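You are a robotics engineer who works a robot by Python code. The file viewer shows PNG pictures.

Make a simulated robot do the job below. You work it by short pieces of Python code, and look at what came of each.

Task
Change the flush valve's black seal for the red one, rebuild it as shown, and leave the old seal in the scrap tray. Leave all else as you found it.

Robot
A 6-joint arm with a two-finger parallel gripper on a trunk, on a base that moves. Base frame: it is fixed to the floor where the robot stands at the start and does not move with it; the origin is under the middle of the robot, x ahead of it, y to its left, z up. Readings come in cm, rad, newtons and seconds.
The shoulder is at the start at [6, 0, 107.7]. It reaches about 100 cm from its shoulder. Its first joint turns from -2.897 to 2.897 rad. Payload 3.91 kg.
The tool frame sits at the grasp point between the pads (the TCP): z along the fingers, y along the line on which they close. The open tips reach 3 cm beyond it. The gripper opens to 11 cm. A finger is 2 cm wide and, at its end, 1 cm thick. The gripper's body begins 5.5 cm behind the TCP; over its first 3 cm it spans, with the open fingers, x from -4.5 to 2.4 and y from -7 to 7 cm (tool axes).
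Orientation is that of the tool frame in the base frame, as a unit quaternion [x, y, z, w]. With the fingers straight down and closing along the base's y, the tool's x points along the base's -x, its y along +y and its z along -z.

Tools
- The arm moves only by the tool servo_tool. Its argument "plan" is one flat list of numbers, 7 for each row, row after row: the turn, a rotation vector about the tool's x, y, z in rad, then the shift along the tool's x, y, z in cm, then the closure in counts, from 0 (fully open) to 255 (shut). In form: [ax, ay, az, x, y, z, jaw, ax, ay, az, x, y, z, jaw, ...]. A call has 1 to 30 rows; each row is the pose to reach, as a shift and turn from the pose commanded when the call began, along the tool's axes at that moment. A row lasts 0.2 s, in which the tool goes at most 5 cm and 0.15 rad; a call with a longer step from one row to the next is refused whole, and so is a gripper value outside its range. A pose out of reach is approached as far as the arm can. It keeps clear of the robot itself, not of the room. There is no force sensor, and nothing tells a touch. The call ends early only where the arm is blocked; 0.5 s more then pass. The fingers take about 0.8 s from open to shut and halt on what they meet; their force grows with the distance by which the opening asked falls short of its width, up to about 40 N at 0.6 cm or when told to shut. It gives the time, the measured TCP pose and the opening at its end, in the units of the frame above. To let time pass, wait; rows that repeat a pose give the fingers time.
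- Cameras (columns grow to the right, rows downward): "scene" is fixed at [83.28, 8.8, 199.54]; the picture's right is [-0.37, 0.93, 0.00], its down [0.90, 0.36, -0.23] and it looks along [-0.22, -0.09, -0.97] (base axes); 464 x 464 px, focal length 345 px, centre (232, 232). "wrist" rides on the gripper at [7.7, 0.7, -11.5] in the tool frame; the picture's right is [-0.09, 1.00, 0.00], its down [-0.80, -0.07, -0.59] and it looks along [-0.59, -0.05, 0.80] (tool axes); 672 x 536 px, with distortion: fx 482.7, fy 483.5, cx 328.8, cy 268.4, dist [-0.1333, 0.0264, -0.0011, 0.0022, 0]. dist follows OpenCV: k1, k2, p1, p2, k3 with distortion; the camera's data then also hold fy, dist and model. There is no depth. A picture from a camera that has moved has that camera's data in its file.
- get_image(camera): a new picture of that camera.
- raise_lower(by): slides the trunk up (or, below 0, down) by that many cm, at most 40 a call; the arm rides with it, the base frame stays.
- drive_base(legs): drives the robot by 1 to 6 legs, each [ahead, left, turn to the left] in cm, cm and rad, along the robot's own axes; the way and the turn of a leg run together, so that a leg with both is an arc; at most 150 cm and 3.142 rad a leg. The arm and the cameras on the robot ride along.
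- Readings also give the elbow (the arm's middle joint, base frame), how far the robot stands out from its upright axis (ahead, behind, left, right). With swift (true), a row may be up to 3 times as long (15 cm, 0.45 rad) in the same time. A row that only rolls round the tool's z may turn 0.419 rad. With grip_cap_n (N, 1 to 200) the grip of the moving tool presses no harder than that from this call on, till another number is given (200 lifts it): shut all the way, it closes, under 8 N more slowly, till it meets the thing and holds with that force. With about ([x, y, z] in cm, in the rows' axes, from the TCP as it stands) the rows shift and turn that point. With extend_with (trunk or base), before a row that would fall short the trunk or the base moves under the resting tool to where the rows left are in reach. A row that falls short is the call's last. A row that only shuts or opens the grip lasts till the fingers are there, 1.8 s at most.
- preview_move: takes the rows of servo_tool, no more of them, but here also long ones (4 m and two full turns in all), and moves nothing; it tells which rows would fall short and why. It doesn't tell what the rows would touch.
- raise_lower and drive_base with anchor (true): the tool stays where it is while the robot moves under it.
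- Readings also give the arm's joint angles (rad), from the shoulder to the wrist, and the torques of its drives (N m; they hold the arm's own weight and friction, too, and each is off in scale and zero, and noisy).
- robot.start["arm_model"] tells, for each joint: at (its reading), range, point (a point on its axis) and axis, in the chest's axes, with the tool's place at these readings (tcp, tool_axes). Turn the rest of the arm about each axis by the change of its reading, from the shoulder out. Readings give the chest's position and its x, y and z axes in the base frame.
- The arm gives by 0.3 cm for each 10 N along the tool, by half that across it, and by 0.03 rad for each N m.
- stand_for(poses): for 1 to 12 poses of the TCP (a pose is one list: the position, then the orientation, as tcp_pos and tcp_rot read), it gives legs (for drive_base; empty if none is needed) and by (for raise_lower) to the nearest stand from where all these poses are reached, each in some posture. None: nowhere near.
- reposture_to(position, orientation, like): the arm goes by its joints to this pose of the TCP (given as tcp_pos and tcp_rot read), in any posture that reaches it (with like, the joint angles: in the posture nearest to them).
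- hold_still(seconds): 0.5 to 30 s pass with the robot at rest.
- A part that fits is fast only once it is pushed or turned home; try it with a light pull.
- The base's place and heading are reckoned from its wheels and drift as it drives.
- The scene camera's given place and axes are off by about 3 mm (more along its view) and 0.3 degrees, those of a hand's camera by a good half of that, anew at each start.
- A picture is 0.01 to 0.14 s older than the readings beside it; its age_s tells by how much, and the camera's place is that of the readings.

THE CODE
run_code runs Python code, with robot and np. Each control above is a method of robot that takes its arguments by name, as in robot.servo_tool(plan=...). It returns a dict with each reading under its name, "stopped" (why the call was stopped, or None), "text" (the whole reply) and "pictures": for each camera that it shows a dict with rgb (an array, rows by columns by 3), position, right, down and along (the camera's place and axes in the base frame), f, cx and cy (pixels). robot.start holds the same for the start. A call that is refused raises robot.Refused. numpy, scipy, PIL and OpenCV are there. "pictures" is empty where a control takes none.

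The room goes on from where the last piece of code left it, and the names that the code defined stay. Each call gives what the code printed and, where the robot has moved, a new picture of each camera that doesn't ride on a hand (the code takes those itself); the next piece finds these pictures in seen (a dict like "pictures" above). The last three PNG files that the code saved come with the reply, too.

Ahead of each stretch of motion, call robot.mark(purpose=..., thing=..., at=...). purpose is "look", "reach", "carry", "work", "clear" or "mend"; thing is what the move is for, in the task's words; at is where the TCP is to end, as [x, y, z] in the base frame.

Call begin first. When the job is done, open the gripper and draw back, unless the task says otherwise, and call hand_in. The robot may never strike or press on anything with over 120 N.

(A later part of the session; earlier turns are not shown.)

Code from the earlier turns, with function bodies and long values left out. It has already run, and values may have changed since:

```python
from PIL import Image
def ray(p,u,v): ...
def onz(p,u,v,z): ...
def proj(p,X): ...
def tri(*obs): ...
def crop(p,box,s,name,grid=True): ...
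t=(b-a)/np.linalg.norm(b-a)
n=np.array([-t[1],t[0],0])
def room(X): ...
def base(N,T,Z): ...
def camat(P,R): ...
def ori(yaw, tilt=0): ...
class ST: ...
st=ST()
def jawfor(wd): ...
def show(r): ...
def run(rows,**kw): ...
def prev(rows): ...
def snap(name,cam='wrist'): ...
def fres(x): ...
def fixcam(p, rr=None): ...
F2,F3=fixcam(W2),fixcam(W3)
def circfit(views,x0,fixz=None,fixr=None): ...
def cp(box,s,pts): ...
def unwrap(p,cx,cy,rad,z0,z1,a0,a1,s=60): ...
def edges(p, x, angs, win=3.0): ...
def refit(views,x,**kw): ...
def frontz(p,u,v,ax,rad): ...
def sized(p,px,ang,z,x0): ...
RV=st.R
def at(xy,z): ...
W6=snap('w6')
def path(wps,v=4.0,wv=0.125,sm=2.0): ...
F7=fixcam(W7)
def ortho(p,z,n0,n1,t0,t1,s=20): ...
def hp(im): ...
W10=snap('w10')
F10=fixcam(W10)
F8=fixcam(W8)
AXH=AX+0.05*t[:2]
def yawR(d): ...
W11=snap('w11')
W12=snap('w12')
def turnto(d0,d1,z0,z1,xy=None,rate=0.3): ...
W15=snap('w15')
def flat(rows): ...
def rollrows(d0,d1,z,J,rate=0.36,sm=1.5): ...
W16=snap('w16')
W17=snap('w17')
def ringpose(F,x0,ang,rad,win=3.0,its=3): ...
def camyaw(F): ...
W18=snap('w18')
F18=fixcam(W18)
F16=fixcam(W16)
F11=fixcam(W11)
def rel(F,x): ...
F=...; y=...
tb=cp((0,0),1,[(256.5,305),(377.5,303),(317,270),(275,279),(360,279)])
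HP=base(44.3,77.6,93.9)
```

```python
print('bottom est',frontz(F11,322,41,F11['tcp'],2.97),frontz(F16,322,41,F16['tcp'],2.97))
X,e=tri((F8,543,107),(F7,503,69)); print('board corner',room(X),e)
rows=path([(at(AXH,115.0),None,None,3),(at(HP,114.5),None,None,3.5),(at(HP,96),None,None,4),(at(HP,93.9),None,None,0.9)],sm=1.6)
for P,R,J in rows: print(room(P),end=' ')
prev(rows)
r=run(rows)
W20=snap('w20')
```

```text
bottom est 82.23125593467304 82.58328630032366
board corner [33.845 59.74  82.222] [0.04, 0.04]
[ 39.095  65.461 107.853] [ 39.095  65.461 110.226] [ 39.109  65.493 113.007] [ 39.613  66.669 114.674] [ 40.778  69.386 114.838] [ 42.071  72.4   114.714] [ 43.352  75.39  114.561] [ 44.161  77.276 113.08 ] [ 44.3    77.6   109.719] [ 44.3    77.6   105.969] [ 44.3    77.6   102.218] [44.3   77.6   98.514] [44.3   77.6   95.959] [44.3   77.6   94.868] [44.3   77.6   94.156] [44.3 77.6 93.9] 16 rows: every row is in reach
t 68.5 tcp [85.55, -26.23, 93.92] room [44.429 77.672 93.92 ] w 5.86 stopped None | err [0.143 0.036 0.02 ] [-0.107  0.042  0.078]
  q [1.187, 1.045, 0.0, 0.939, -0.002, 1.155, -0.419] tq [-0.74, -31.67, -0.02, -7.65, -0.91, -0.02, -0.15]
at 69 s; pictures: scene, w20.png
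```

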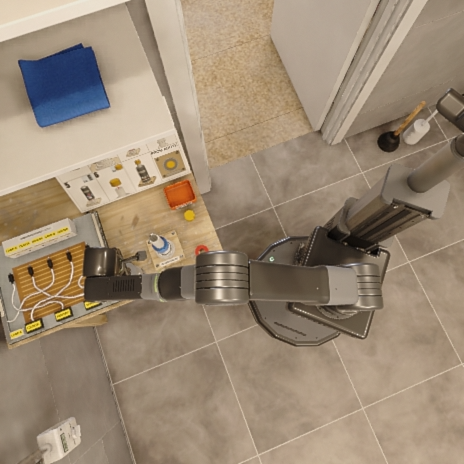

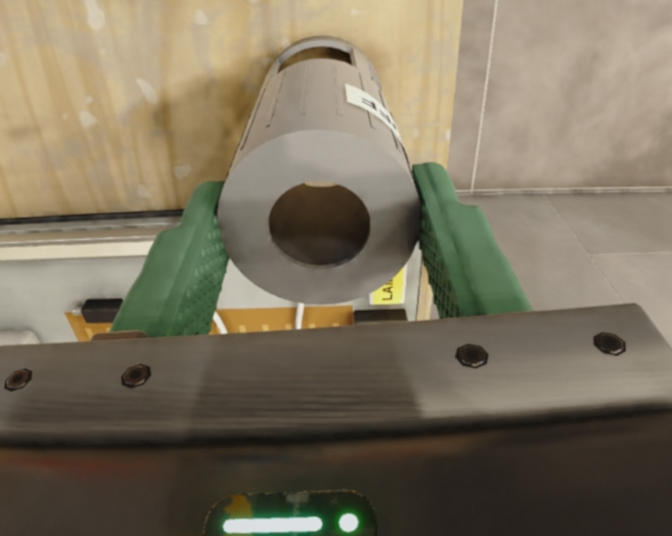

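```python
for z in (93.5,93.2,92.9):
    r=run(path([(at(HP,z),None,None)],v=0.4,sm=1))
    if r['joint torques'][1]>-29.5: break
HP=st.P.copy(); print(HP)
W21=snap('w21')
```

```text
t 69.2 tcp [85.53, -26.2, 93.88] room [44.435 77.636 93.88 ] w 5.86 stopped None | err [0.123 0.066 0.38 ] [0.    0.    0.078]
  q [1.187, 1.047, 0.0, 0.937, 0.0, 1.155, -0.421] tq [-0.77, -26.46, -0.23, -6.02, -0.49, -0.03, -0.21]
[ 85.407 -26.266  93.5  ]
at 69 s; pictures: scene, w21.png
```

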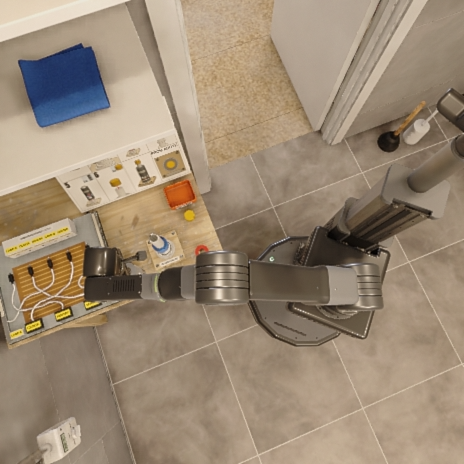

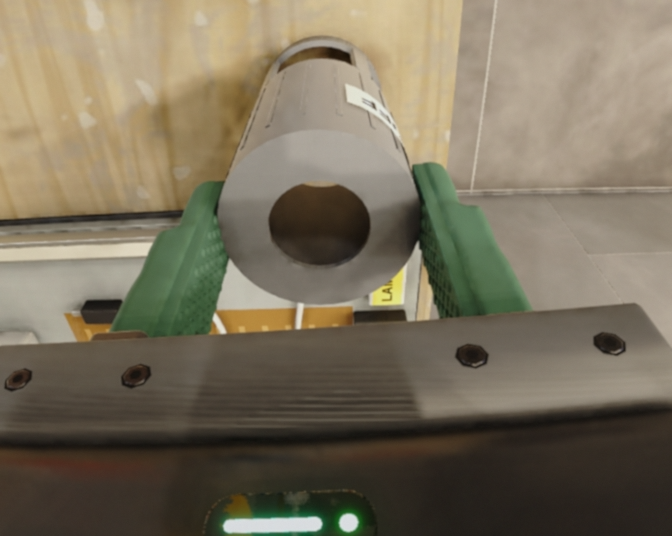

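```python
R93=yawR(93); xt=R93.apply([1,0,0])
robot.mark(purpose='clear',thing='grey housing',at=at(HP,100).tolist())
r=run([(at(HP,93.75),R93,255),(at(HP,93.75),R93,jawfor(7.8))])
W22=snap('w22')
AXT=AXH+0.15*xt[:2]
rows=path([(at(HP,104.8),None,None),(at(AXT,105),None,jawfor(5.2),3.5),(at(AXT,98.6),None,None,2.2)],sm=1.6)
robot.mark(purpose='reach',thing='white tube with the blue float',at=at(AXT,98.6).tolist())
r=run(rows)
W23=snap('w23'); F23=fixcam(W23)
crop(W23,(220,0,430,330),3.4,'a.png')
```

```text
t 70.1 tcp [85.72, -26.21, 93.89] room [44.566 77.773 93.89 ] w 7.76 stopped None | err [0.313 0.056 0.14 ] [ 0.107 -0.042  0.078]
  q [1.187, 1.047, 0.0, 0.937, 0.0, 1.155, -0.421] tq [-1.1, -31.28, -0.53, -7.04, -0.91, -0.06, -0.1]
t 73.1 tcp [73.22, -20.71, 98.72] room [39.216 65.209 98.72 ] w 5.27 stopped None | err [0.025 0.164 0.12 ] [-0.213  0.084 -0.071]
  q [1.349, 0.822, 0.0, 1.237, -0.003, 1.077, -0.581] tq [-0.98, -26.63, -0.66, -7.42, -0.81, -0.05, -0.13]
at 73 s; pictures: scene, w22.png, w23.png, a.png
```

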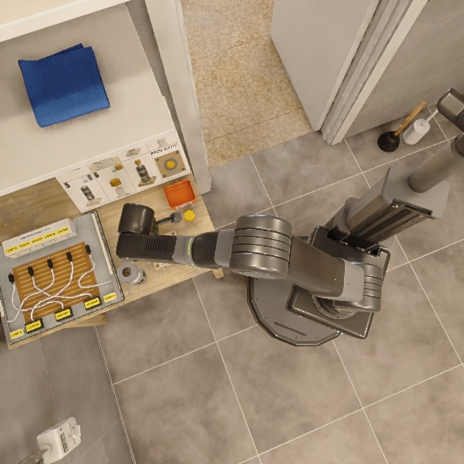

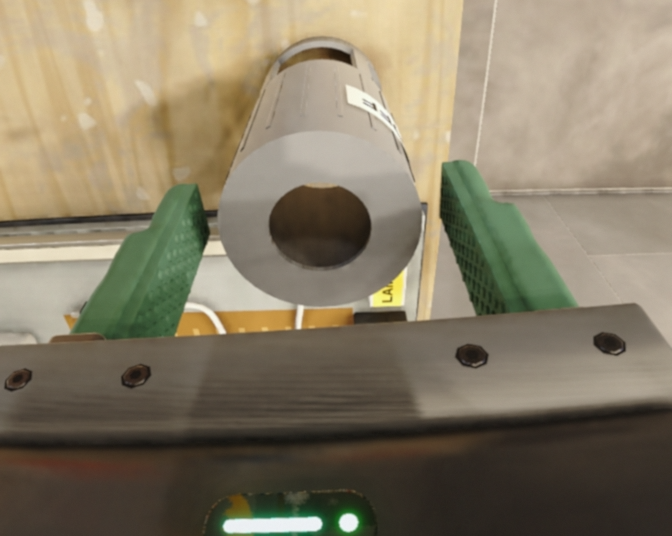

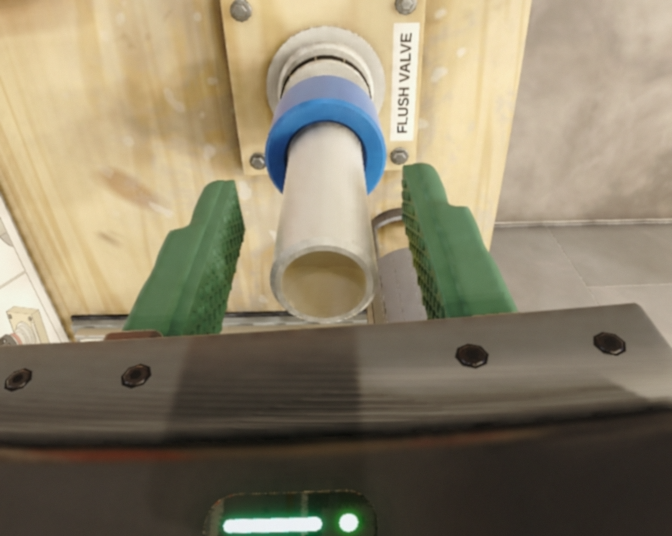

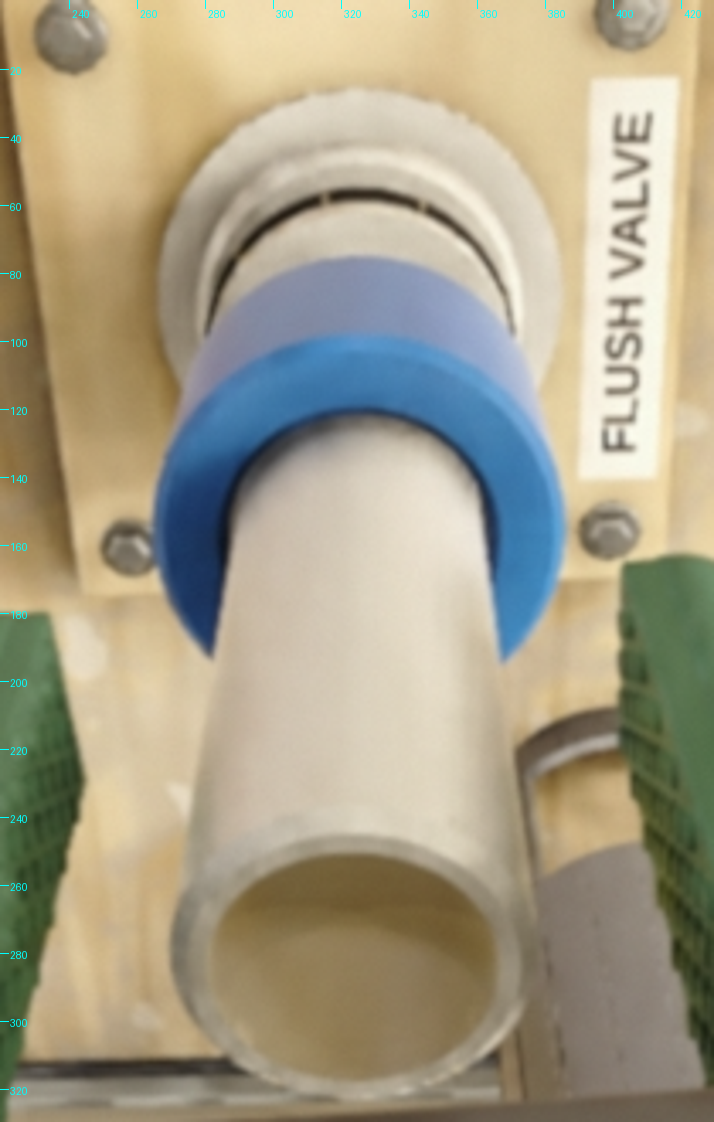

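```python
tb=cp((220,0),3.4,[(170,960),(530,950),(350,833),(350,1097),(225,865),(480,865),(225,1055),(480,1058)])
for z in (99.9,100.1,100.3): 
    x,e=circfit([(F23,tb)],[73.3,-20.9,z,1.5],fixz=z); print(x,e,rel(F23,x))
y=camyaw(F23); x0=np.r_[F23['tcp'][:2],82.3,3.4]
for it in range(3): x0,e=circfit([(F23,edges(F23,x0,y+np.arange(-110,111,5.),4 if it==0 else 2))],x0,fixz=82.3)
print('flange',x0,e,rel(F23,x0))
sc4=[onz(F23,u,v,82.45) for u,v in cp((220,0),3.4,[(71,36),(632,13),(130,547),(610,531)])]; print(np.mean(sc4,0),rel(F23,np.mean(sc4,0)),[room(s) for s in sc4])
yt=R93.apply([0,1,0]); AXT=AXT+0.08*yt[:2]
r=run([(at(AXT,98.6),R93,jawfor(4.2)),(at(AXT,98.6),R93,255)])
W24=snap('w24')
robot.mark(purpose='carry',thing='white tube with the blue float',at=base(29,77,94.5).tolist())
r=run(path([(at(AXT,99.4),None,None)],v=0.4,sm=1))
W25=snap('w25')
```

```text
[ 73.205 -20.893  99.9     1.347] 0.03281682512916665 [-0.238  0.106 -1.354]
[ 73.101 -20.773 100.1     1.32 ] 0.03215231285458896 [-0.08   0.123 -1.554]
[ 72.998 -20.652 100.3     1.292] 0.03148780060992545 [ 0.079  0.14  -1.754]
flange [ 73.095 -20.878  82.3     3.352] 0.012676383564311208 [-0.161  0.118 16.246]
[ 73.012 -20.783  82.45 ] [-0.036  0.131 16.097] [array([34.684, 60.905, 82.45 ]), array([43.249, 60.807, 82.45 ]), array([34.773, 69.435, 82.45 ]), array([43.352, 69.332, 82.45 ])]
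t 74.4 tcp [73.22, -20.57, 98.6] room [39.312 65.107 98.6  ] w 2.73 stopped None | err [-0.029  0.246  0.   ] [-0.065  0.149 -0.071]
  q [1.349, 0.822, 0.0, 1.237, -0.002, 1.08, -0.581] tq [-0.66, -26.49, -0.32, -7.38, -0.86, -0.07, -0.15]
t 75.5 tcp [73.32, -20.78, 99.45] room [39.241 65.328 99.45 ] w 2.73 stopped None | err [0.071 0.036 0.05 ] [-0.065  0.149 -0.071]
  q [1.347, 0.813, 0.0, 1.229, -0.003, 1.096, -0.579] tq [-0.69, -26.56, -0.65, -7.75, -0.72, 0.03, -0.19]
at 76 s; pictures: scene, w24.png, w25.png
```

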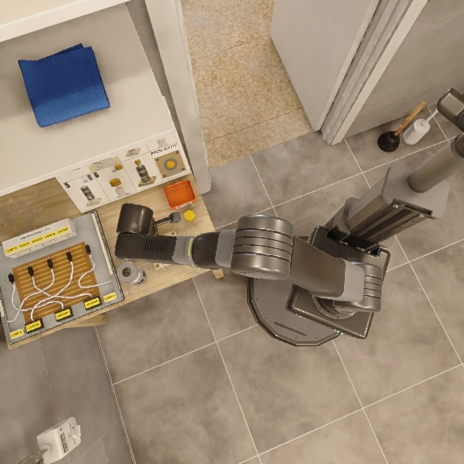

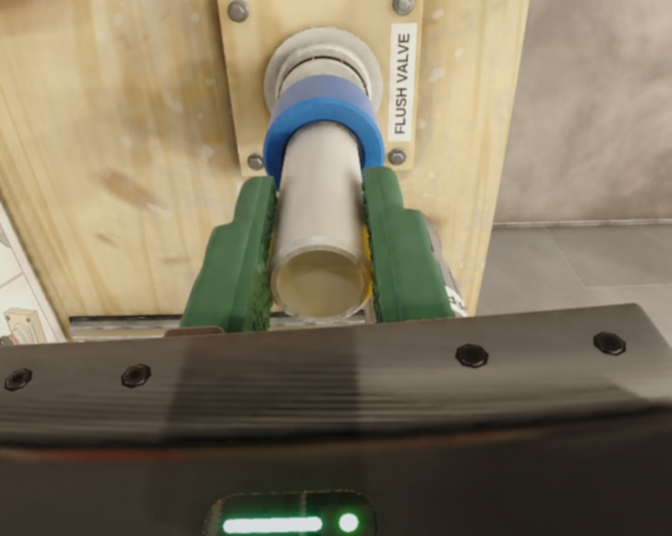

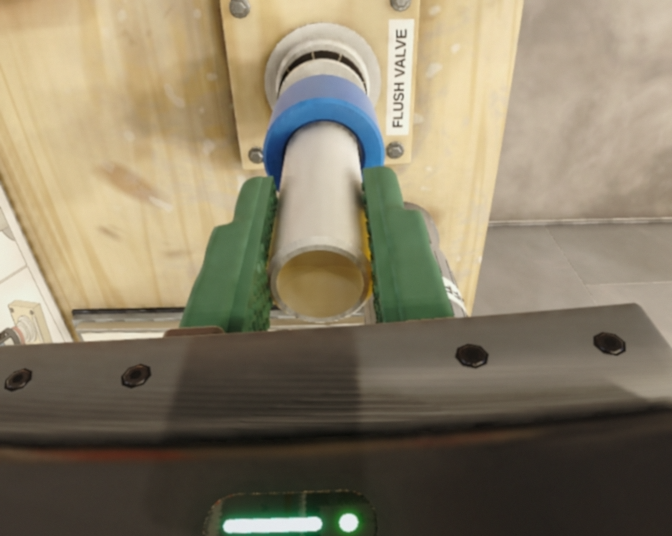

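```python
TP=base(29.5,77,94.3)
rows=path([(at(AXT,106.6),None,None,2.2),(base(35.5,69.5,106),None,None,3),(at(TP,101),None,None,3),(at(TP,96),None,None,3),(TP,None,None,0.9)],sm=1.6)
for P,R,J in rows: print(room(P),end=' ')
r=run(rows)
def free2(r):
    q=r['joint angles']; return -(27.5*np.sin(q[1])+7.3*np.sin(q[1]+q[3]))
print('free',free2(r))
W26=snap('w26')
```

```text
[ 39.165  65.306 100.099] [ 39.165  65.306 102.01 ] [ 39.165  65.306 104.195] [ 38.845  65.672 105.97 ] [ 37.412  67.312 106.313] [ 35.528  69.506 105.76 ] [ 33.817  71.604 104.597] [ 32.166  73.668 103.222] [ 30.541  75.699 101.82 ] [29.603 76.871 99.752] [29.5   77.    97.061] [29.5   77.    95.379] [29.5   77.    94.586] [29.5 77.  94.3] t 78.7 tcp [74.19, -35.93, 94.23] room [29.507 76.97  94.23 ] w 2.73 stopped None | err [-0.015  0.027 -0.07 ] [-0.065  0.149 -0.071]
  q [1.384, 1.22, 0.0, 0.559, -0.002, 1.361, -0.618] tq [-0.75, -34.44, -0.38, -8.22, -0.92, -0.08, -0.19]
free -32.967580029114835
at 79 s; pictures: scene, w26.png
```

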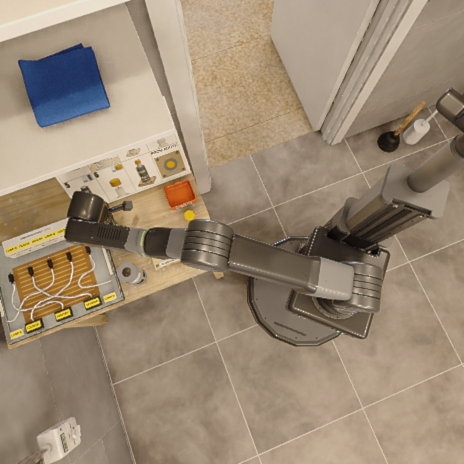

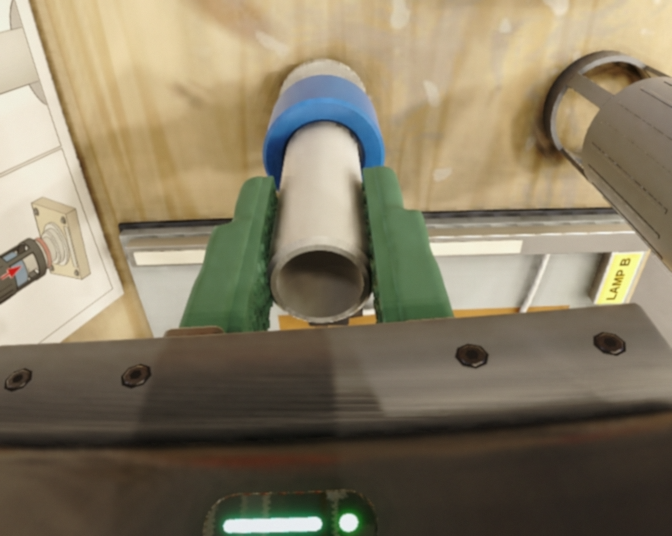

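```python
for z in (93.9,93.55,93.2,92.85):
    r=run(path([(at(TP,z),None,None)],v=0.4,sm=1))
    if r['joint torques'][1]>-31.5: break
TP=st.P.copy(); print(TP)
W27=snap('w27')
```

```text
t 79.4 tcp [74.31, -35.82, 93.94] room [29.67  76.972 93.94 ] w 2.73 stopped None | err [0.105 0.137 0.04 ] [-0.107  0.042 -0.071]
  q [1.382, 1.222, 0.0, 0.562, -0.002, 1.356, -0.616] tq [-1.41, -34.47, -0.38, -8.19, -0.95, -0.09, -0.11]
t 79.9 tcp [74.27, -36.06, 93.74] room [29.477 77.12  93.74 ] w 2.73 stopped None | err [ 0.065 -0.103  0.19 ] [-0.107  0.042 -0.071]
  q [1.384, 1.225, 0.0, 0.562, -0.002, 1.353, -0.616] tq [-0.18, -35.11, -0.09, -8.2, -0.98, -0.13, -0.14]
t 80.4 tcp [74.28, -36.04, 93.72] room [29.498 77.112 93.72 ] w 2.73 stopped None | err [ 0.075 -0.083  0.52 ] [-0.107  0.042 -0.071]
  q [1.382, 1.227, 0.0, 0.562, -0.003, 1.351, -0.616] tq [-1.43, -29.83, -0.4, -6.95, -0.34, -0.07, -0.16]
[ 74.205 -35.957  93.2  ]
at 80 s; pictures: scene, w27.png
```

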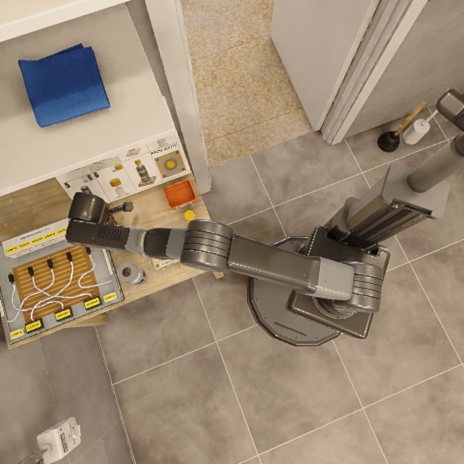

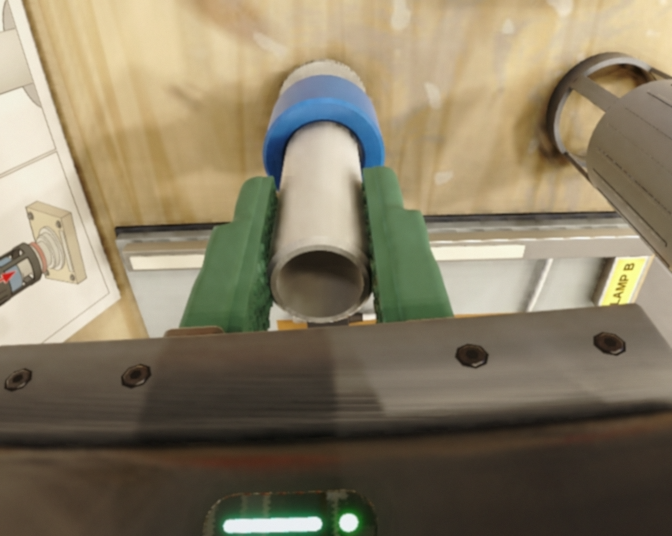

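```python
F15=fixcam(W15); F12=fixcam(W12)
a=crop(W10,(20,0,160,100),5,'a.png'); b=crop(W16,(70,125,210,245),5,'b.png'); c5=crop(W6,(80,0,220,60),5,'b.png')
m=Image.new('RGB',(1400,800)); m.paste(a,(0,0)); m.paste(b,(700,0)); m.paste(c5,(0,500)); m.save('a.png')
def redpts(F,box):
    im=F['rgb'].astype(int); msk=((im[...,0]-im[...,1]>70)&(im[...,0]>150)&(im[...,1]-im[...,2]<45)).astype(np.uint8)
    mm=np.zeros_like(msk); mm[box[1]:box[3],box[0]:box[2]]=1; return msk*mm
Image.fromarray(np.hstack([ortho(F10,82,38,50,48,61,50),ortho(F16,82,38,50,48,61,50)])).save('b.png')
Image.fromarray(np.hstack([ortho(F2,83,14,30,44,62,35),ortho(F12,83,14,30,44,62,35)])).save('c.png')
```

```text
at 80 s; pictures: a.png, b.png, c.png
```

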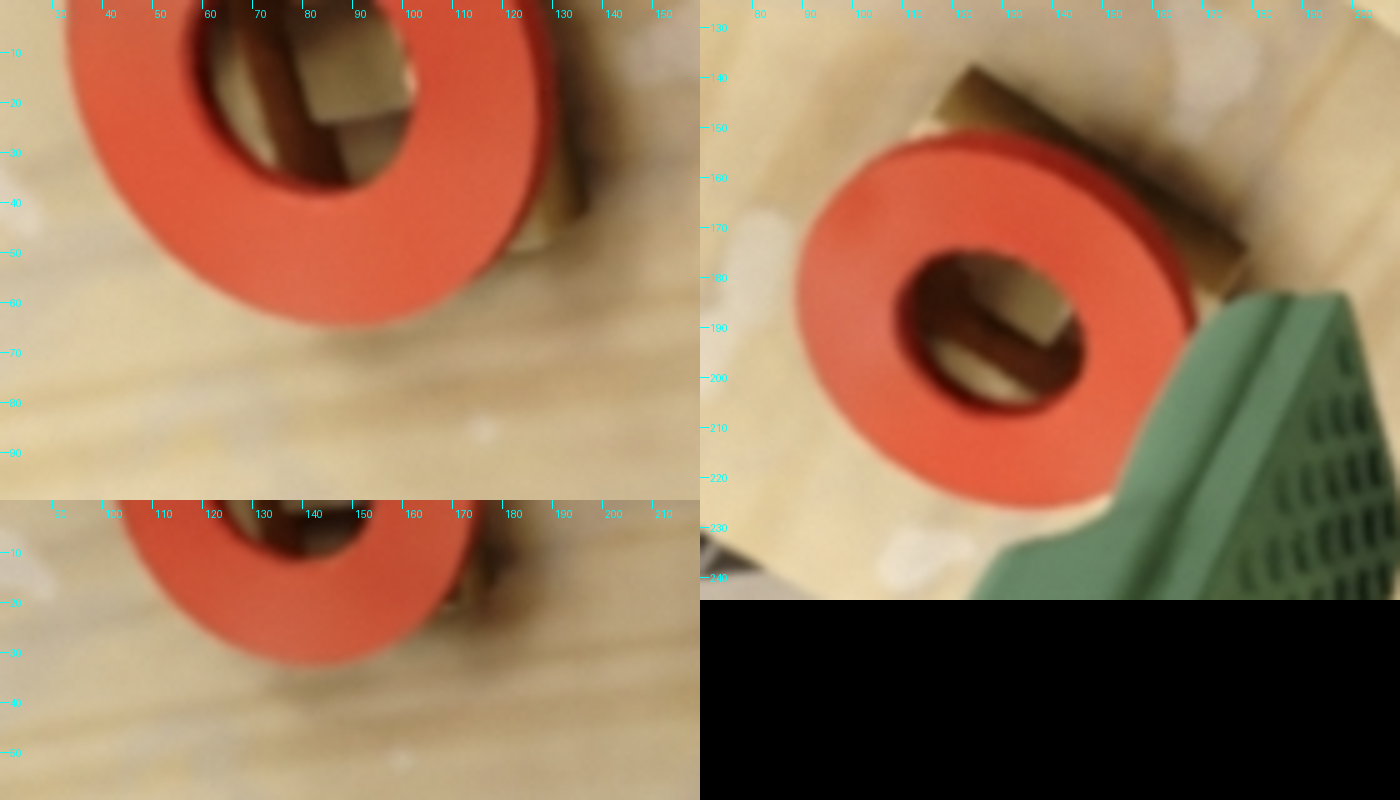

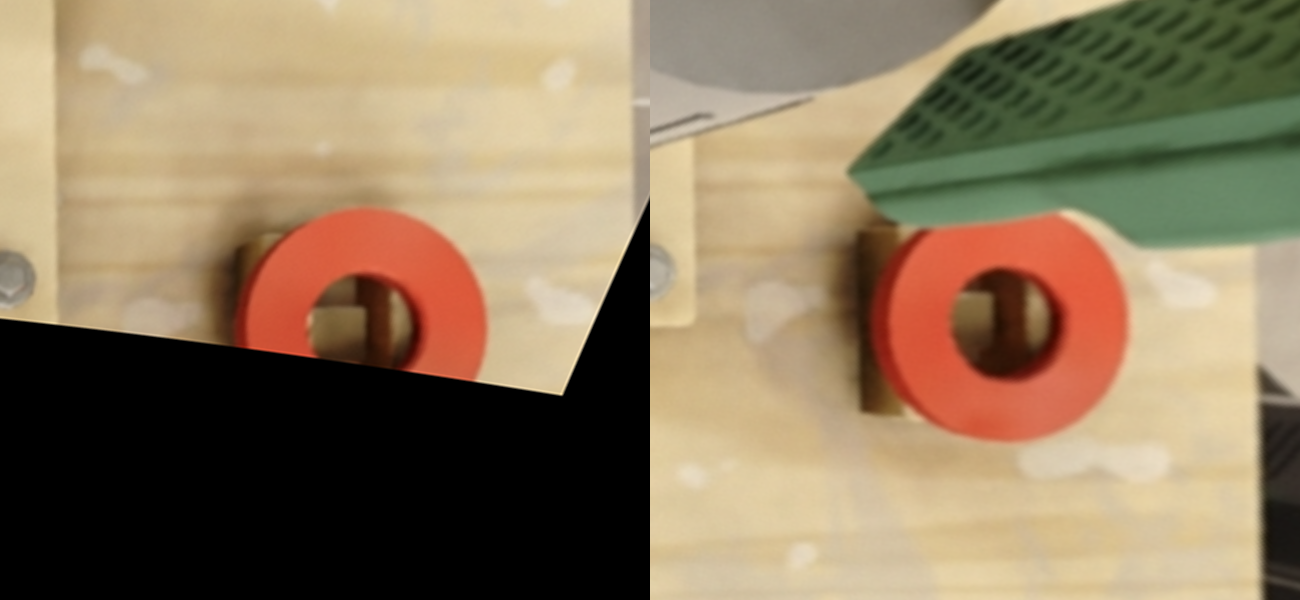

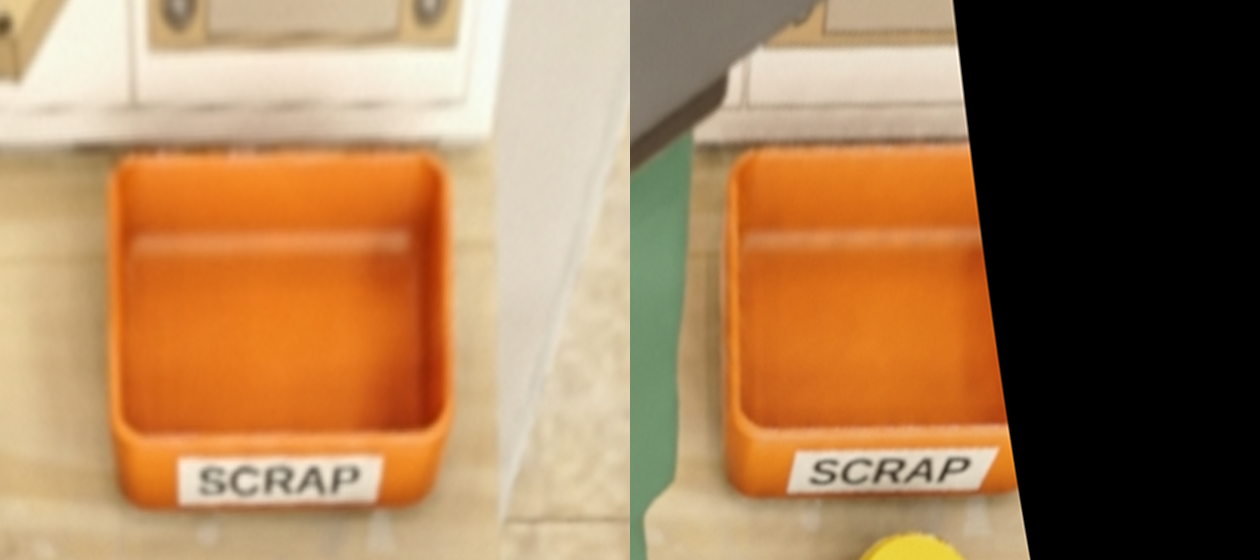

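```python
TP[2]=93.55
robot.mark(purpose='clear',thing='white tube with the blue float',at=at(TP,100).tolist())
r=run([(TP,R93,255),(TP,R93,jawfor(5.0))])
W28=snap('w28')
AXS=base(39.17,65.35,0)[:2]
rows=path([(at(TP,100.5),None,None,3),(base(36,69,101),yawR(40),jawfor(6.5)),(at(AXS,97.5),yawR(0),None),(at(AXS,90),None,None,3)],wv=0.14,sm=1.6)
prev(rows)
robot.mark(purpose='reach',thing='black seal',at=at(AXS,87.1).tolist())
r=run(rows)
W29=snap('w29'); F29=fixcam(W29)
crop(W29,(220,40,430,300),4.4,'a.png')
```

```text
t 81.4 tcp [74.36, -35.95, 93.7] room [29.618 77.101 93.7  ] w 4.98 stopped None | err [0.155 0.007 0.15 ] [ 0.042  0.107 -0.071]
  q [1.384, 1.227, 0.0, 0.562, -0.002, 1.351, -0.616] tq [-0.79, -34.35, -0.52, -8.04, -1.0, -0.12, -0.11]
19 rows: every row is in reach
t 85.5 tcp [73.35, -20.78, 90.16] room [39.263 65.349 90.16 ] w 6.51 stopped None | err [0.067 0.064 0.16 ] [ 0.149 -0.063  0.05 ]
  q [1.347, 0.955, 0.0, 1.271, 0.0, 0.913, 1.044] tq [-0.99, -27.69, -0.31, -6.49, -0.71, 0.04, -0.17]
at 86 s; pictures: scene, w28.png, w29.png, a.png
```

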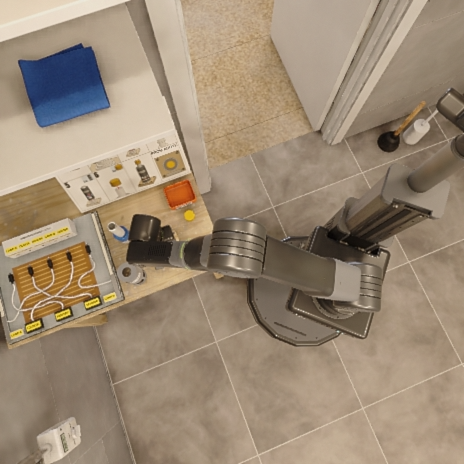

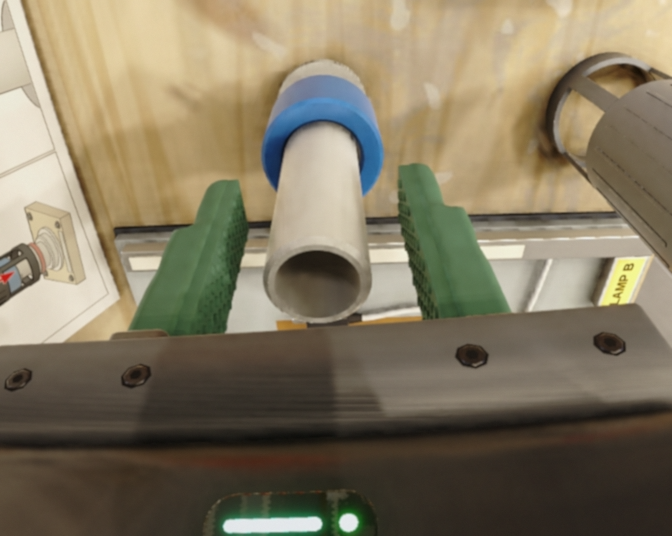

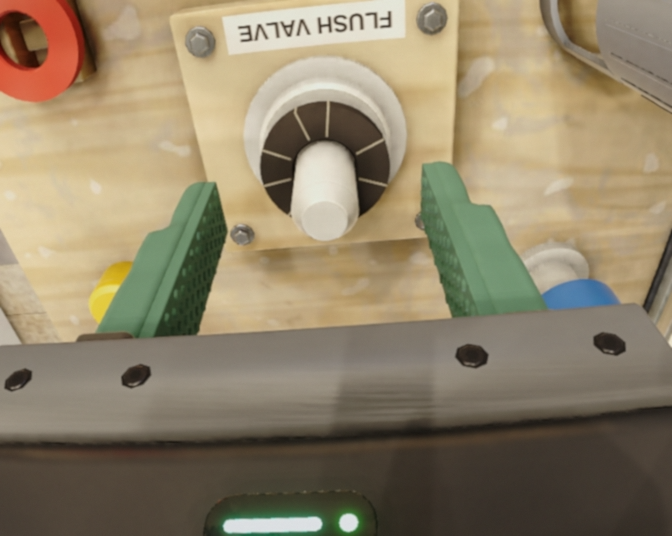

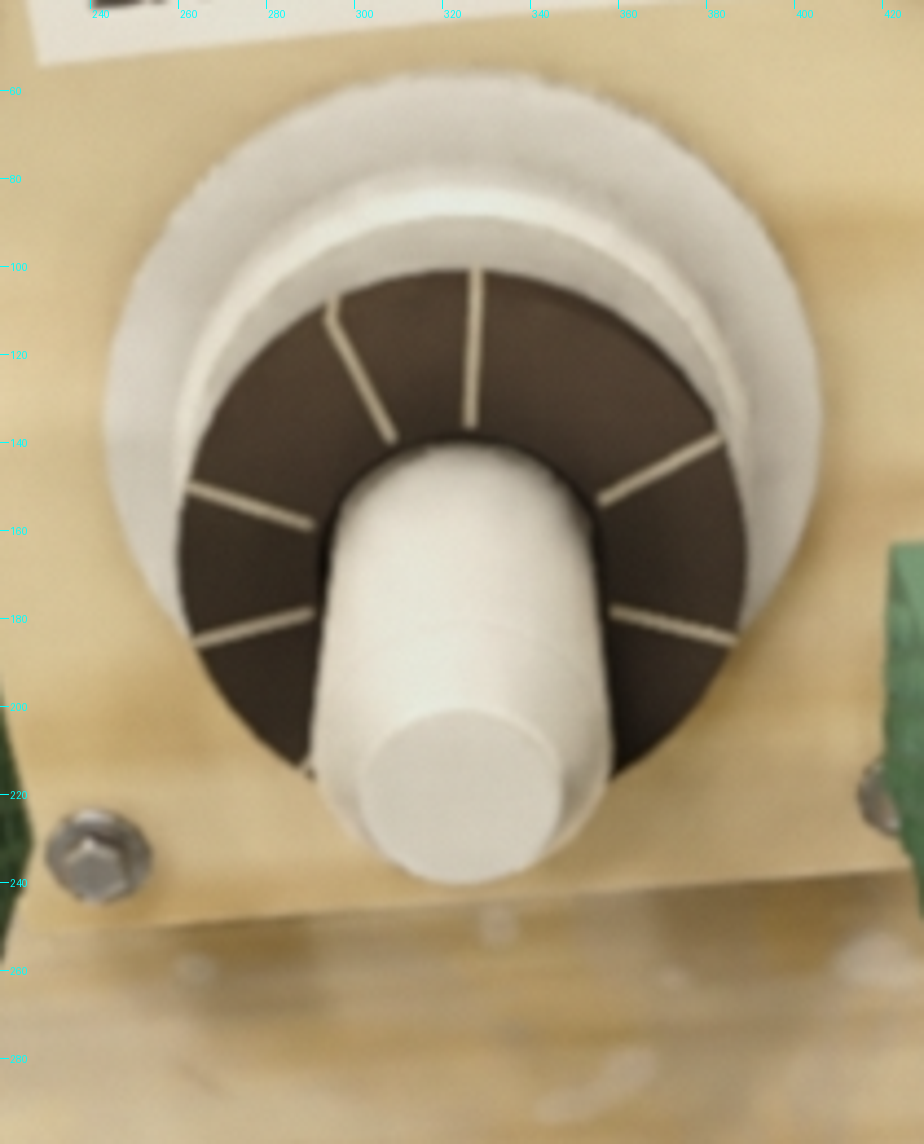

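```python
y=camyaw(F29); print(F29['tcp'],st.P)
x0=np.r_[F29['tcp'][:2],82.3,3.35]
for it in range(3): x0,e=circfit([(F29,edges(F29,x0,y+np.arange(-110,111,5.),4 if it==0 else 2))],x0,fixz=82.3)
print('flange',x0,e,rel(F29,x0)); fl=x0.copy()
sl=cp((220,40),4.4,[(178,555),(747,570),(200,650),(735,640),(300,768),(615,778),(460,305),(290,365),(640,370)])
for z in (84.8,85.05,85.3):
    x,e=circfit([(F29,sl[:6])],[73.3,-20.9,z,2.2],fixz=z); print('seal',x,e,rel(F29,x))
pt=cp((220,40),4.4,[(360,795),(562,790),(460,709),(460,883),(390,733),(532,730),(390,858),(535,855)])
for z in (88,88.5,89,89.5):
    x,e=circfit([(F29,pt)],[73.3,-20.9,z,.7],fixz=z); print('post top',x,e,rel(F29,x))
x,e=circfit([(F29,cp((220,40),4.4,[(312,745),(612,735),(460,622),(350,655),(575,650),(350,840),(580,835)]))],[73.3,-20.9,87.8,1],fixz=87.8);print('post shoulder',x,e,rel(F29,x))
x,e=circfit([(F29,cp((220,40),4.4,[(460,428),(318,560),(605,555),(365,465),(560,460)]))],[73.3,-20.9,85,1],fixz=85.05);print('seal hole',x,e,rel(F29,x))
x,e=circfit([(F29,cp((220,40),4.4,[(460,213),(200,440),(728,440),(290,275),(640,275)]))],[73.3,-20.9,83,2],fixz=83.3);print('boss top',x,e,rel(F29,x))
r10=cp((20,0),5,[(66,40),(100,170),(200,275),(340,325),(470,280),(535,140),(525,30)])
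r16=cp((70,125),5,[(97,295),(135,190),(240,146),(400,205),(484,330),(330,508),(180,455)])
print('red',circfit([(F10,r10),(F16,r16)],[69,-9,82.3,2.2]))
crop(W29,(0,0,130,120),7,'a.png')
```

```text
[ 73.102 -20.672  89.838] [ 73.283 -20.844  90.   ]
flange [ 73.337 -20.625  82.3     3.322] 0.01400749738463027 [0.188 0.143 7.538]
seal [ 73.251 -20.738  84.8     2.368] 0.008281983488485483 [0.053 0.16  5.038]
seal [ 73.343 -20.667  85.05    2.332] 0.008154782140817956 [0.169 0.172 4.788]
seal [ 73.434 -20.596  85.3     2.296] 0.008027580973699374 [0.284 0.184 4.538]
post top [ 73.048 -20.901  88.      0.725] 0.006278211323712552 [-0.201  0.132  1.838]
post top [ 73.284 -20.718  88.5     0.697] 0.006038170950672236 [0.097 0.162 1.338]
post top [ 73.519 -20.535  89.      0.669] 0.005798130706085946 [0.394 0.192 0.839]
post top [ 73.755 -20.352  89.5     0.642] 0.005558090606591029 [0.692 0.222 0.339]
post shoulder [ 73.24  -20.762  87.8     1.092] 0.02479301470102378 [0.034 0.164 2.038]
seal hole [ 73.395 -20.613  85.05    1.173] 0.009794912882947345 [0.244 0.169 4.788]
boss top [ 73.416 -20.596  83.3     2.346] 0.0028984942238649606 [0.268 0.175 6.538]
red (array([68.884, -8.387, 81.161,  2.483]), 0.022244222403168066)
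at 86 s; pictures: a.png
```

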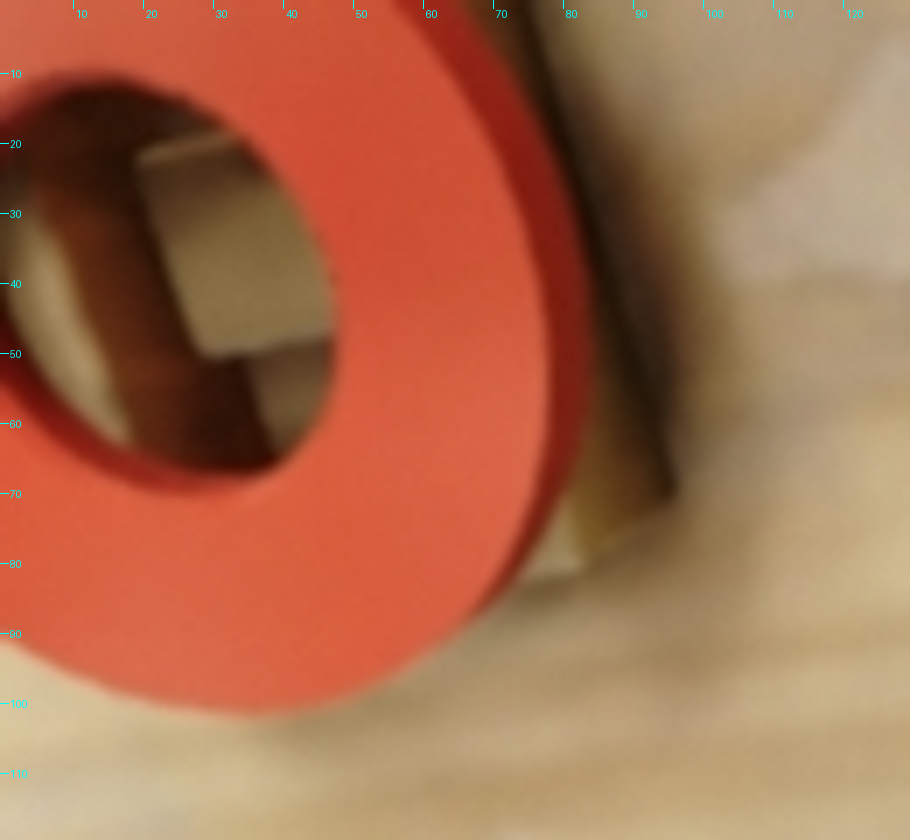

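```python
AXS=AXS+0.12*n[:2]+0.15*t[:2]
r=run(path([(at(AXS,87.1),RV,jawfor(6.0))],v=1.6,sm=1.5)+[(at(AXS,87.1),RV,255)])
W30=snap('w30'); F30=fixcam(W30)
robot.mark(purpose='carry',thing='black seal',at=base(22.4,53.9,83.6).tolist())
r=run(path([(at(AXS,89),None,None,0.7),(at(AXS,93.2),None,None,1.8)],sm=1.5))
print('free',free2(r))
W31=snap('w31'); F31=fixcam(W31)
```

```text
t 87.8 tcp [73.59, -20.87, 87.02] room [39.376 65.579 87.02 ] w 4.66 stopped None | err [ 0.117  0.002 -0.08 ] [ 0.086 -0.212  0.05 ]
  q [1.346, 1.007, 0.0, 1.271, 0.003, 0.862, 1.044] tq [-0.23, -27.67, -0.52, -5.79, -0.62, -0.04, -0.21]
t 89.7 tcp [73.48, -20.76, 93.35] room [39.371 65.423 93.35 ] w 4.66 stopped None | err [0.007 0.112 0.15 ] [ 0.086 -0.212  0.05 ]
  q [1.346, 0.904, 0.0, 1.264, 0.002, 0.974, 1.044] tq [-1.37, -27.56, -0.33, -6.34, -0.8, -0.12, -0.1]
free -27.646147166801565
at 90 s; pictures: scene, w30.png, w31.png
```

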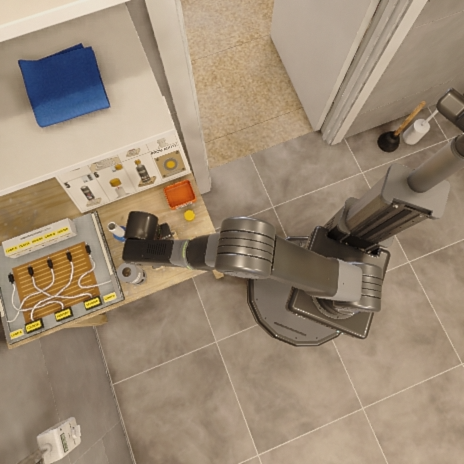

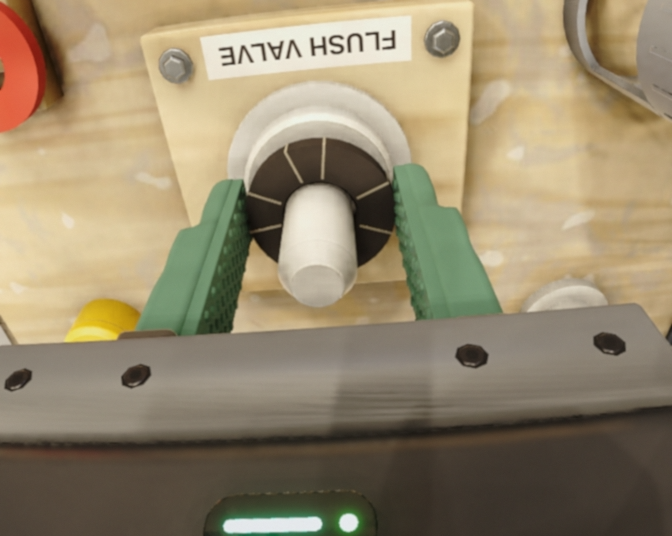

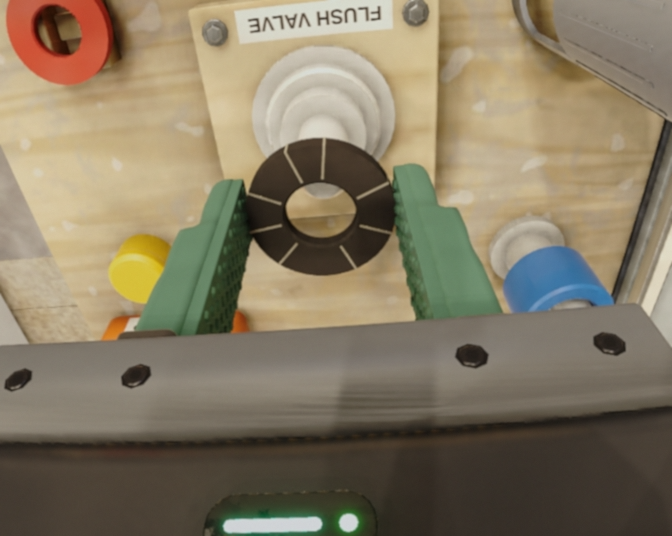

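```python
y=camyaw(F31)
angs=y+np.r_[np.arange(-60,61,5.),np.arange(125,236,5.)]
for rad in (2.3,2.33,2.36):
    print(rad,ringpose(F31,np.r_[F31['tcp'][:2],F31['tcp'][2]-2.1,rad],y+np.r_[np.arange(50,71,4.),np.arange(-70,-49,4.),np.arange(115,246,5.)],rad,4))
def toolplane(F,u,v,xv):
    o,d=ray(F,u,v); o=F['Rt'].inv().apply(o-F['tcp']); d=F['Rt'].inv().apply(d); return o+d*(xv-o[0])/d[0]
for uv in [(394,165),(425,170),(438,205),(459,209),(502,311)]: print(uv,toolplane(F31,*uv,1.0))
crop(W31,(0,0,130,100),7,'a.png')
crop(W31,(230,30,420,290),4,'b.png')
r29=cp((0,0),7,[(450,35),(515,170),(548,370),(515,530),(420,655),(250,714),(110,695),(5,645)])
print('red',circfit([(F10,r10),(F16,r16),(F29,r29)],[69,-9,82.3,2.2],fixr=2.33))
for nm,F,px in (('10',F10,r10),('16',F16,r16),('29',F29,r29)): 
    x,e=circfit([(F,px)],[69,-9,82.3,2.2],fixr=2.33); print(nm,x,room(x[:3]),e)
```

```text
2.3 (array([ 73.654, -20.496,  91.684,   2.3  ]), 0.015620023963235643, array([0.277, 0.067, 1.453]))
2.33 (array([ 73.578, -20.552,  91.518,   2.33 ]), 0.01573588097404962, array([0.183, 0.055, 1.618]))
2.36 (array([ 73.502, -20.609,  91.353,   2.36 ]), 0.015830899644977834, array([0.088, 0.044, 1.782]))
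(394, 165) [1.    2.456 2.932]
(425, 170) [1.    3.354 2.406]
(438, 205) [1.    3.339 0.201]
(459, 209) [ 1.     3.846 -0.091]
(502, 311) [ 1.     3.817 -4.157]
red (array([69.296, -8.798, 82.154,  2.33 ]), 0.08588467808589895)
10 [69.596 -8.899 82.874  2.33 ] [44.657 54.116 82.874] 0.016832002529874008
16 [69.6   -9.2   82.709  2.33 ] [44.453 54.339 82.709] 0.020012430803228055
29 [69.973 -9.065 83.373  2.33 ] [44.818 54.496 83.373] 0.010122986487519078
at 90 s; pictures: a.png, b.png
```

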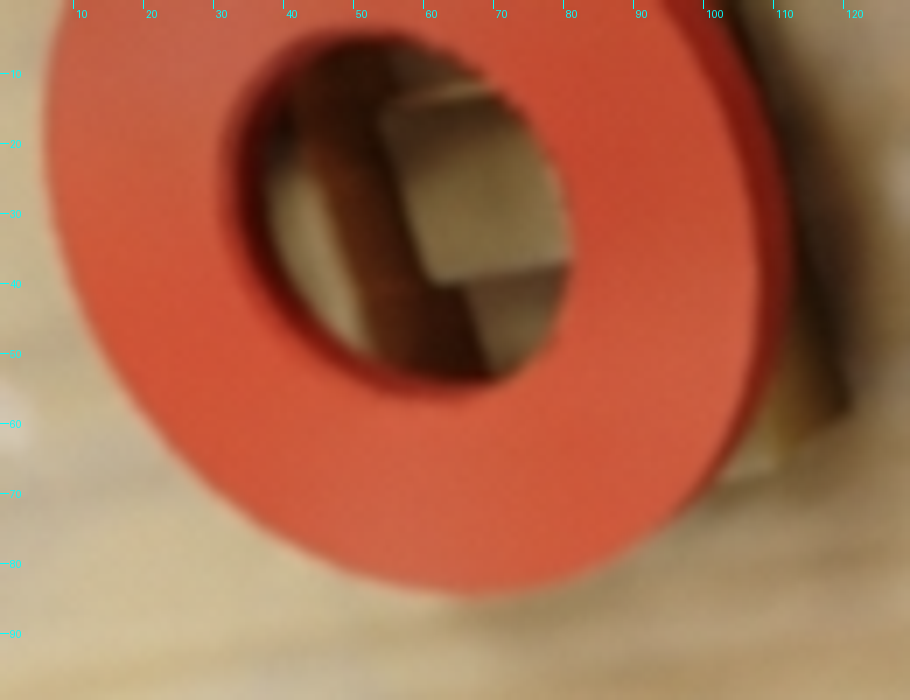

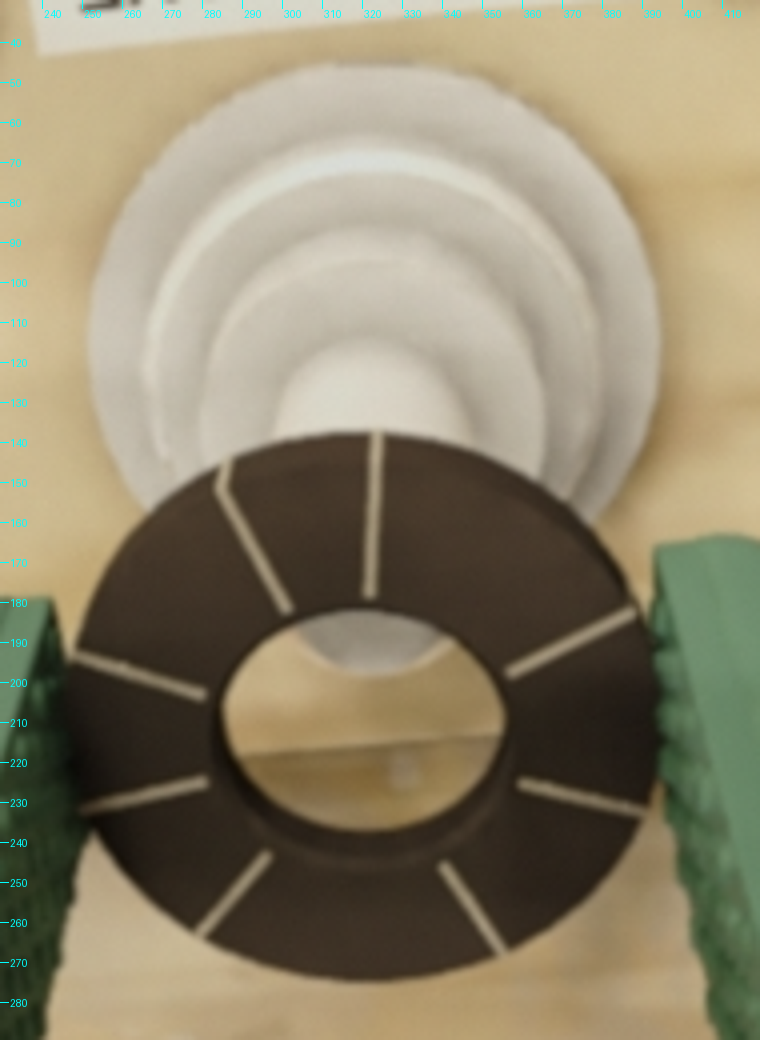

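```python
r31=cp((0,0),7,[(45,130),(90,330),(210,495),(350,575),(480,595),(620,555),(720,440),(757,270),(735,130),(690,45),(68,10)])
for nm,F,px in (('10',F10,r10),('16',F16,r16),('29',F29,r29),('31',F31,r31)): 
    x,e=circfit([(F,px)],[69,-9,82.3,2.2],fixr=2.39); print(nm,x,room(x[:3]),e)
TRP=base(22.4,53.9,83.65)
rows=path([(base(35,61.5,93.4),None,None),(at(TRP,91),None,None),(at(TRP,85.5),None,None,3),(TRP,None,None,1.2)],v=3.8,sm=1.8)
prev(rows)
r=run(rows); print('free',free2(r))
W32=snap('w32')
```

```text
10 [69.345 -8.711 82.257  2.39 ] [44.602 53.808 82.257] 0.0172654335739779
16 [69.309 -8.87  82.08   2.39 ] [44.467 53.899 82.08 ] 0.020527768914229475
29 [69.736 -8.884 82.917  2.39 ] [44.768 54.201 82.917] 0.010383624266758332
31 [69.345 -8.701 82.206  2.39 ] [44.609 53.801 82.206] 0.018698645696335794
11 rows: every row is in reach
t 92.5 tcp [53.25, -23.86, 83.75] room [22.499 53.839 83.75 ] w 4.66 stopped None | err [0.031 0.112 0.1  ] [-0.086  0.213 -0.057]
  q [1.686, 1.126, 0.0, 1.119, -0.005, 0.892, 0.707] tq [-1.12, -30.46, -0.56, -6.01, -0.72, -0.02, -0.13]
free -30.526995363727753
at 93 s; pictures: scene, w32.png
```

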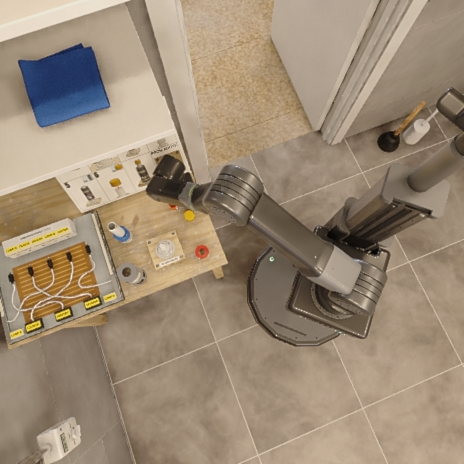

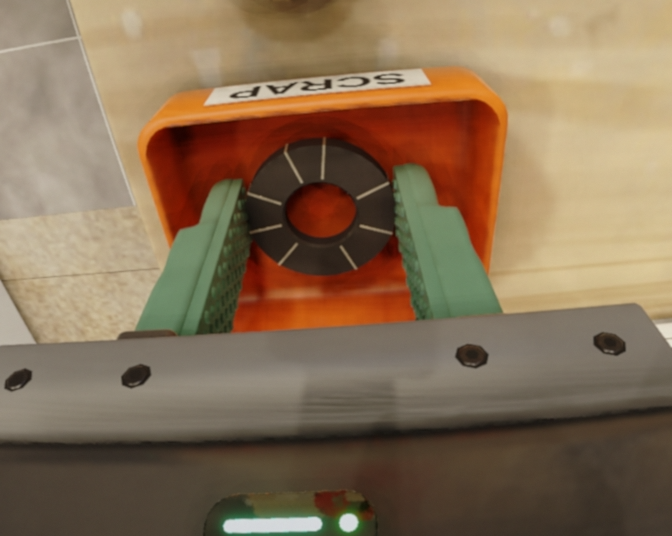

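```python
robot.mark(purpose='clear',thing='black seal',at=at(TRP,89).tolist())
r=run([(at(TRP,83.5),RV,255),(at(TRP,83.5),RV,jawfor(5.7))])
W33=snap('w33')
RP=base(44.6,53.85,86.5)
rows=path([(at(TRP,89.5),None,None,3),(base(41,53.85,89.5),None,jawfor(6.5)),(RP,None,None,2.5)],v=4,sm=1.8)
robot.mark(purpose='reach',thing='red seal',at=at(RP,84.25).tolist())
r=run(rows)
W34=snap('w34'); F34=fixcam(W34)
y=camyaw(F34); angs=y+np.r_[np.arange(70,291,5.)]
print(F34['tcp'],ringpose(F34,np.r_[RP[:2],82.2,2.39],angs,2.39,6))
crop(W34,(220,70,430,270),4.5,'a.png')
```

```text
t 93.4 tcp [53.41, -23.89, 83.58] room [22.595 53.971 83.58 ] w 5.67 stopped None | err [0.191 0.082 0.08 ] [-0.086  0.213 -0.057]
  q [1.684, 1.129, 0.0, 1.117, -0.003, 0.894, 0.707] tq [-1.19, -30.21, -0.28, -6.01, -0.69, -0.09, -0.14]
t 96.2 tcp [69.43, -8.61, 86.71] room [44.733 53.792 86.71 ] w 6.49 stopped None | err [0.058 0.133 0.21 ] [-0.235  0.276 -0.057]
  q [1.365, 0.852, 0.0, 1.696, -0.01, 0.588, 1.033] tq [-0.42, -23.37, -0.55, -3.9, -0.43, 0.03, -0.18]
[69.359 -8.65  86.504] (array([69.281, -8.774, 82.06 ,  2.39 ]), 0.007492823720059629, array([-0.116,  0.033,  4.445]))
at 96 s; pictures: scene, w33.png, w34.png, a.png
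```

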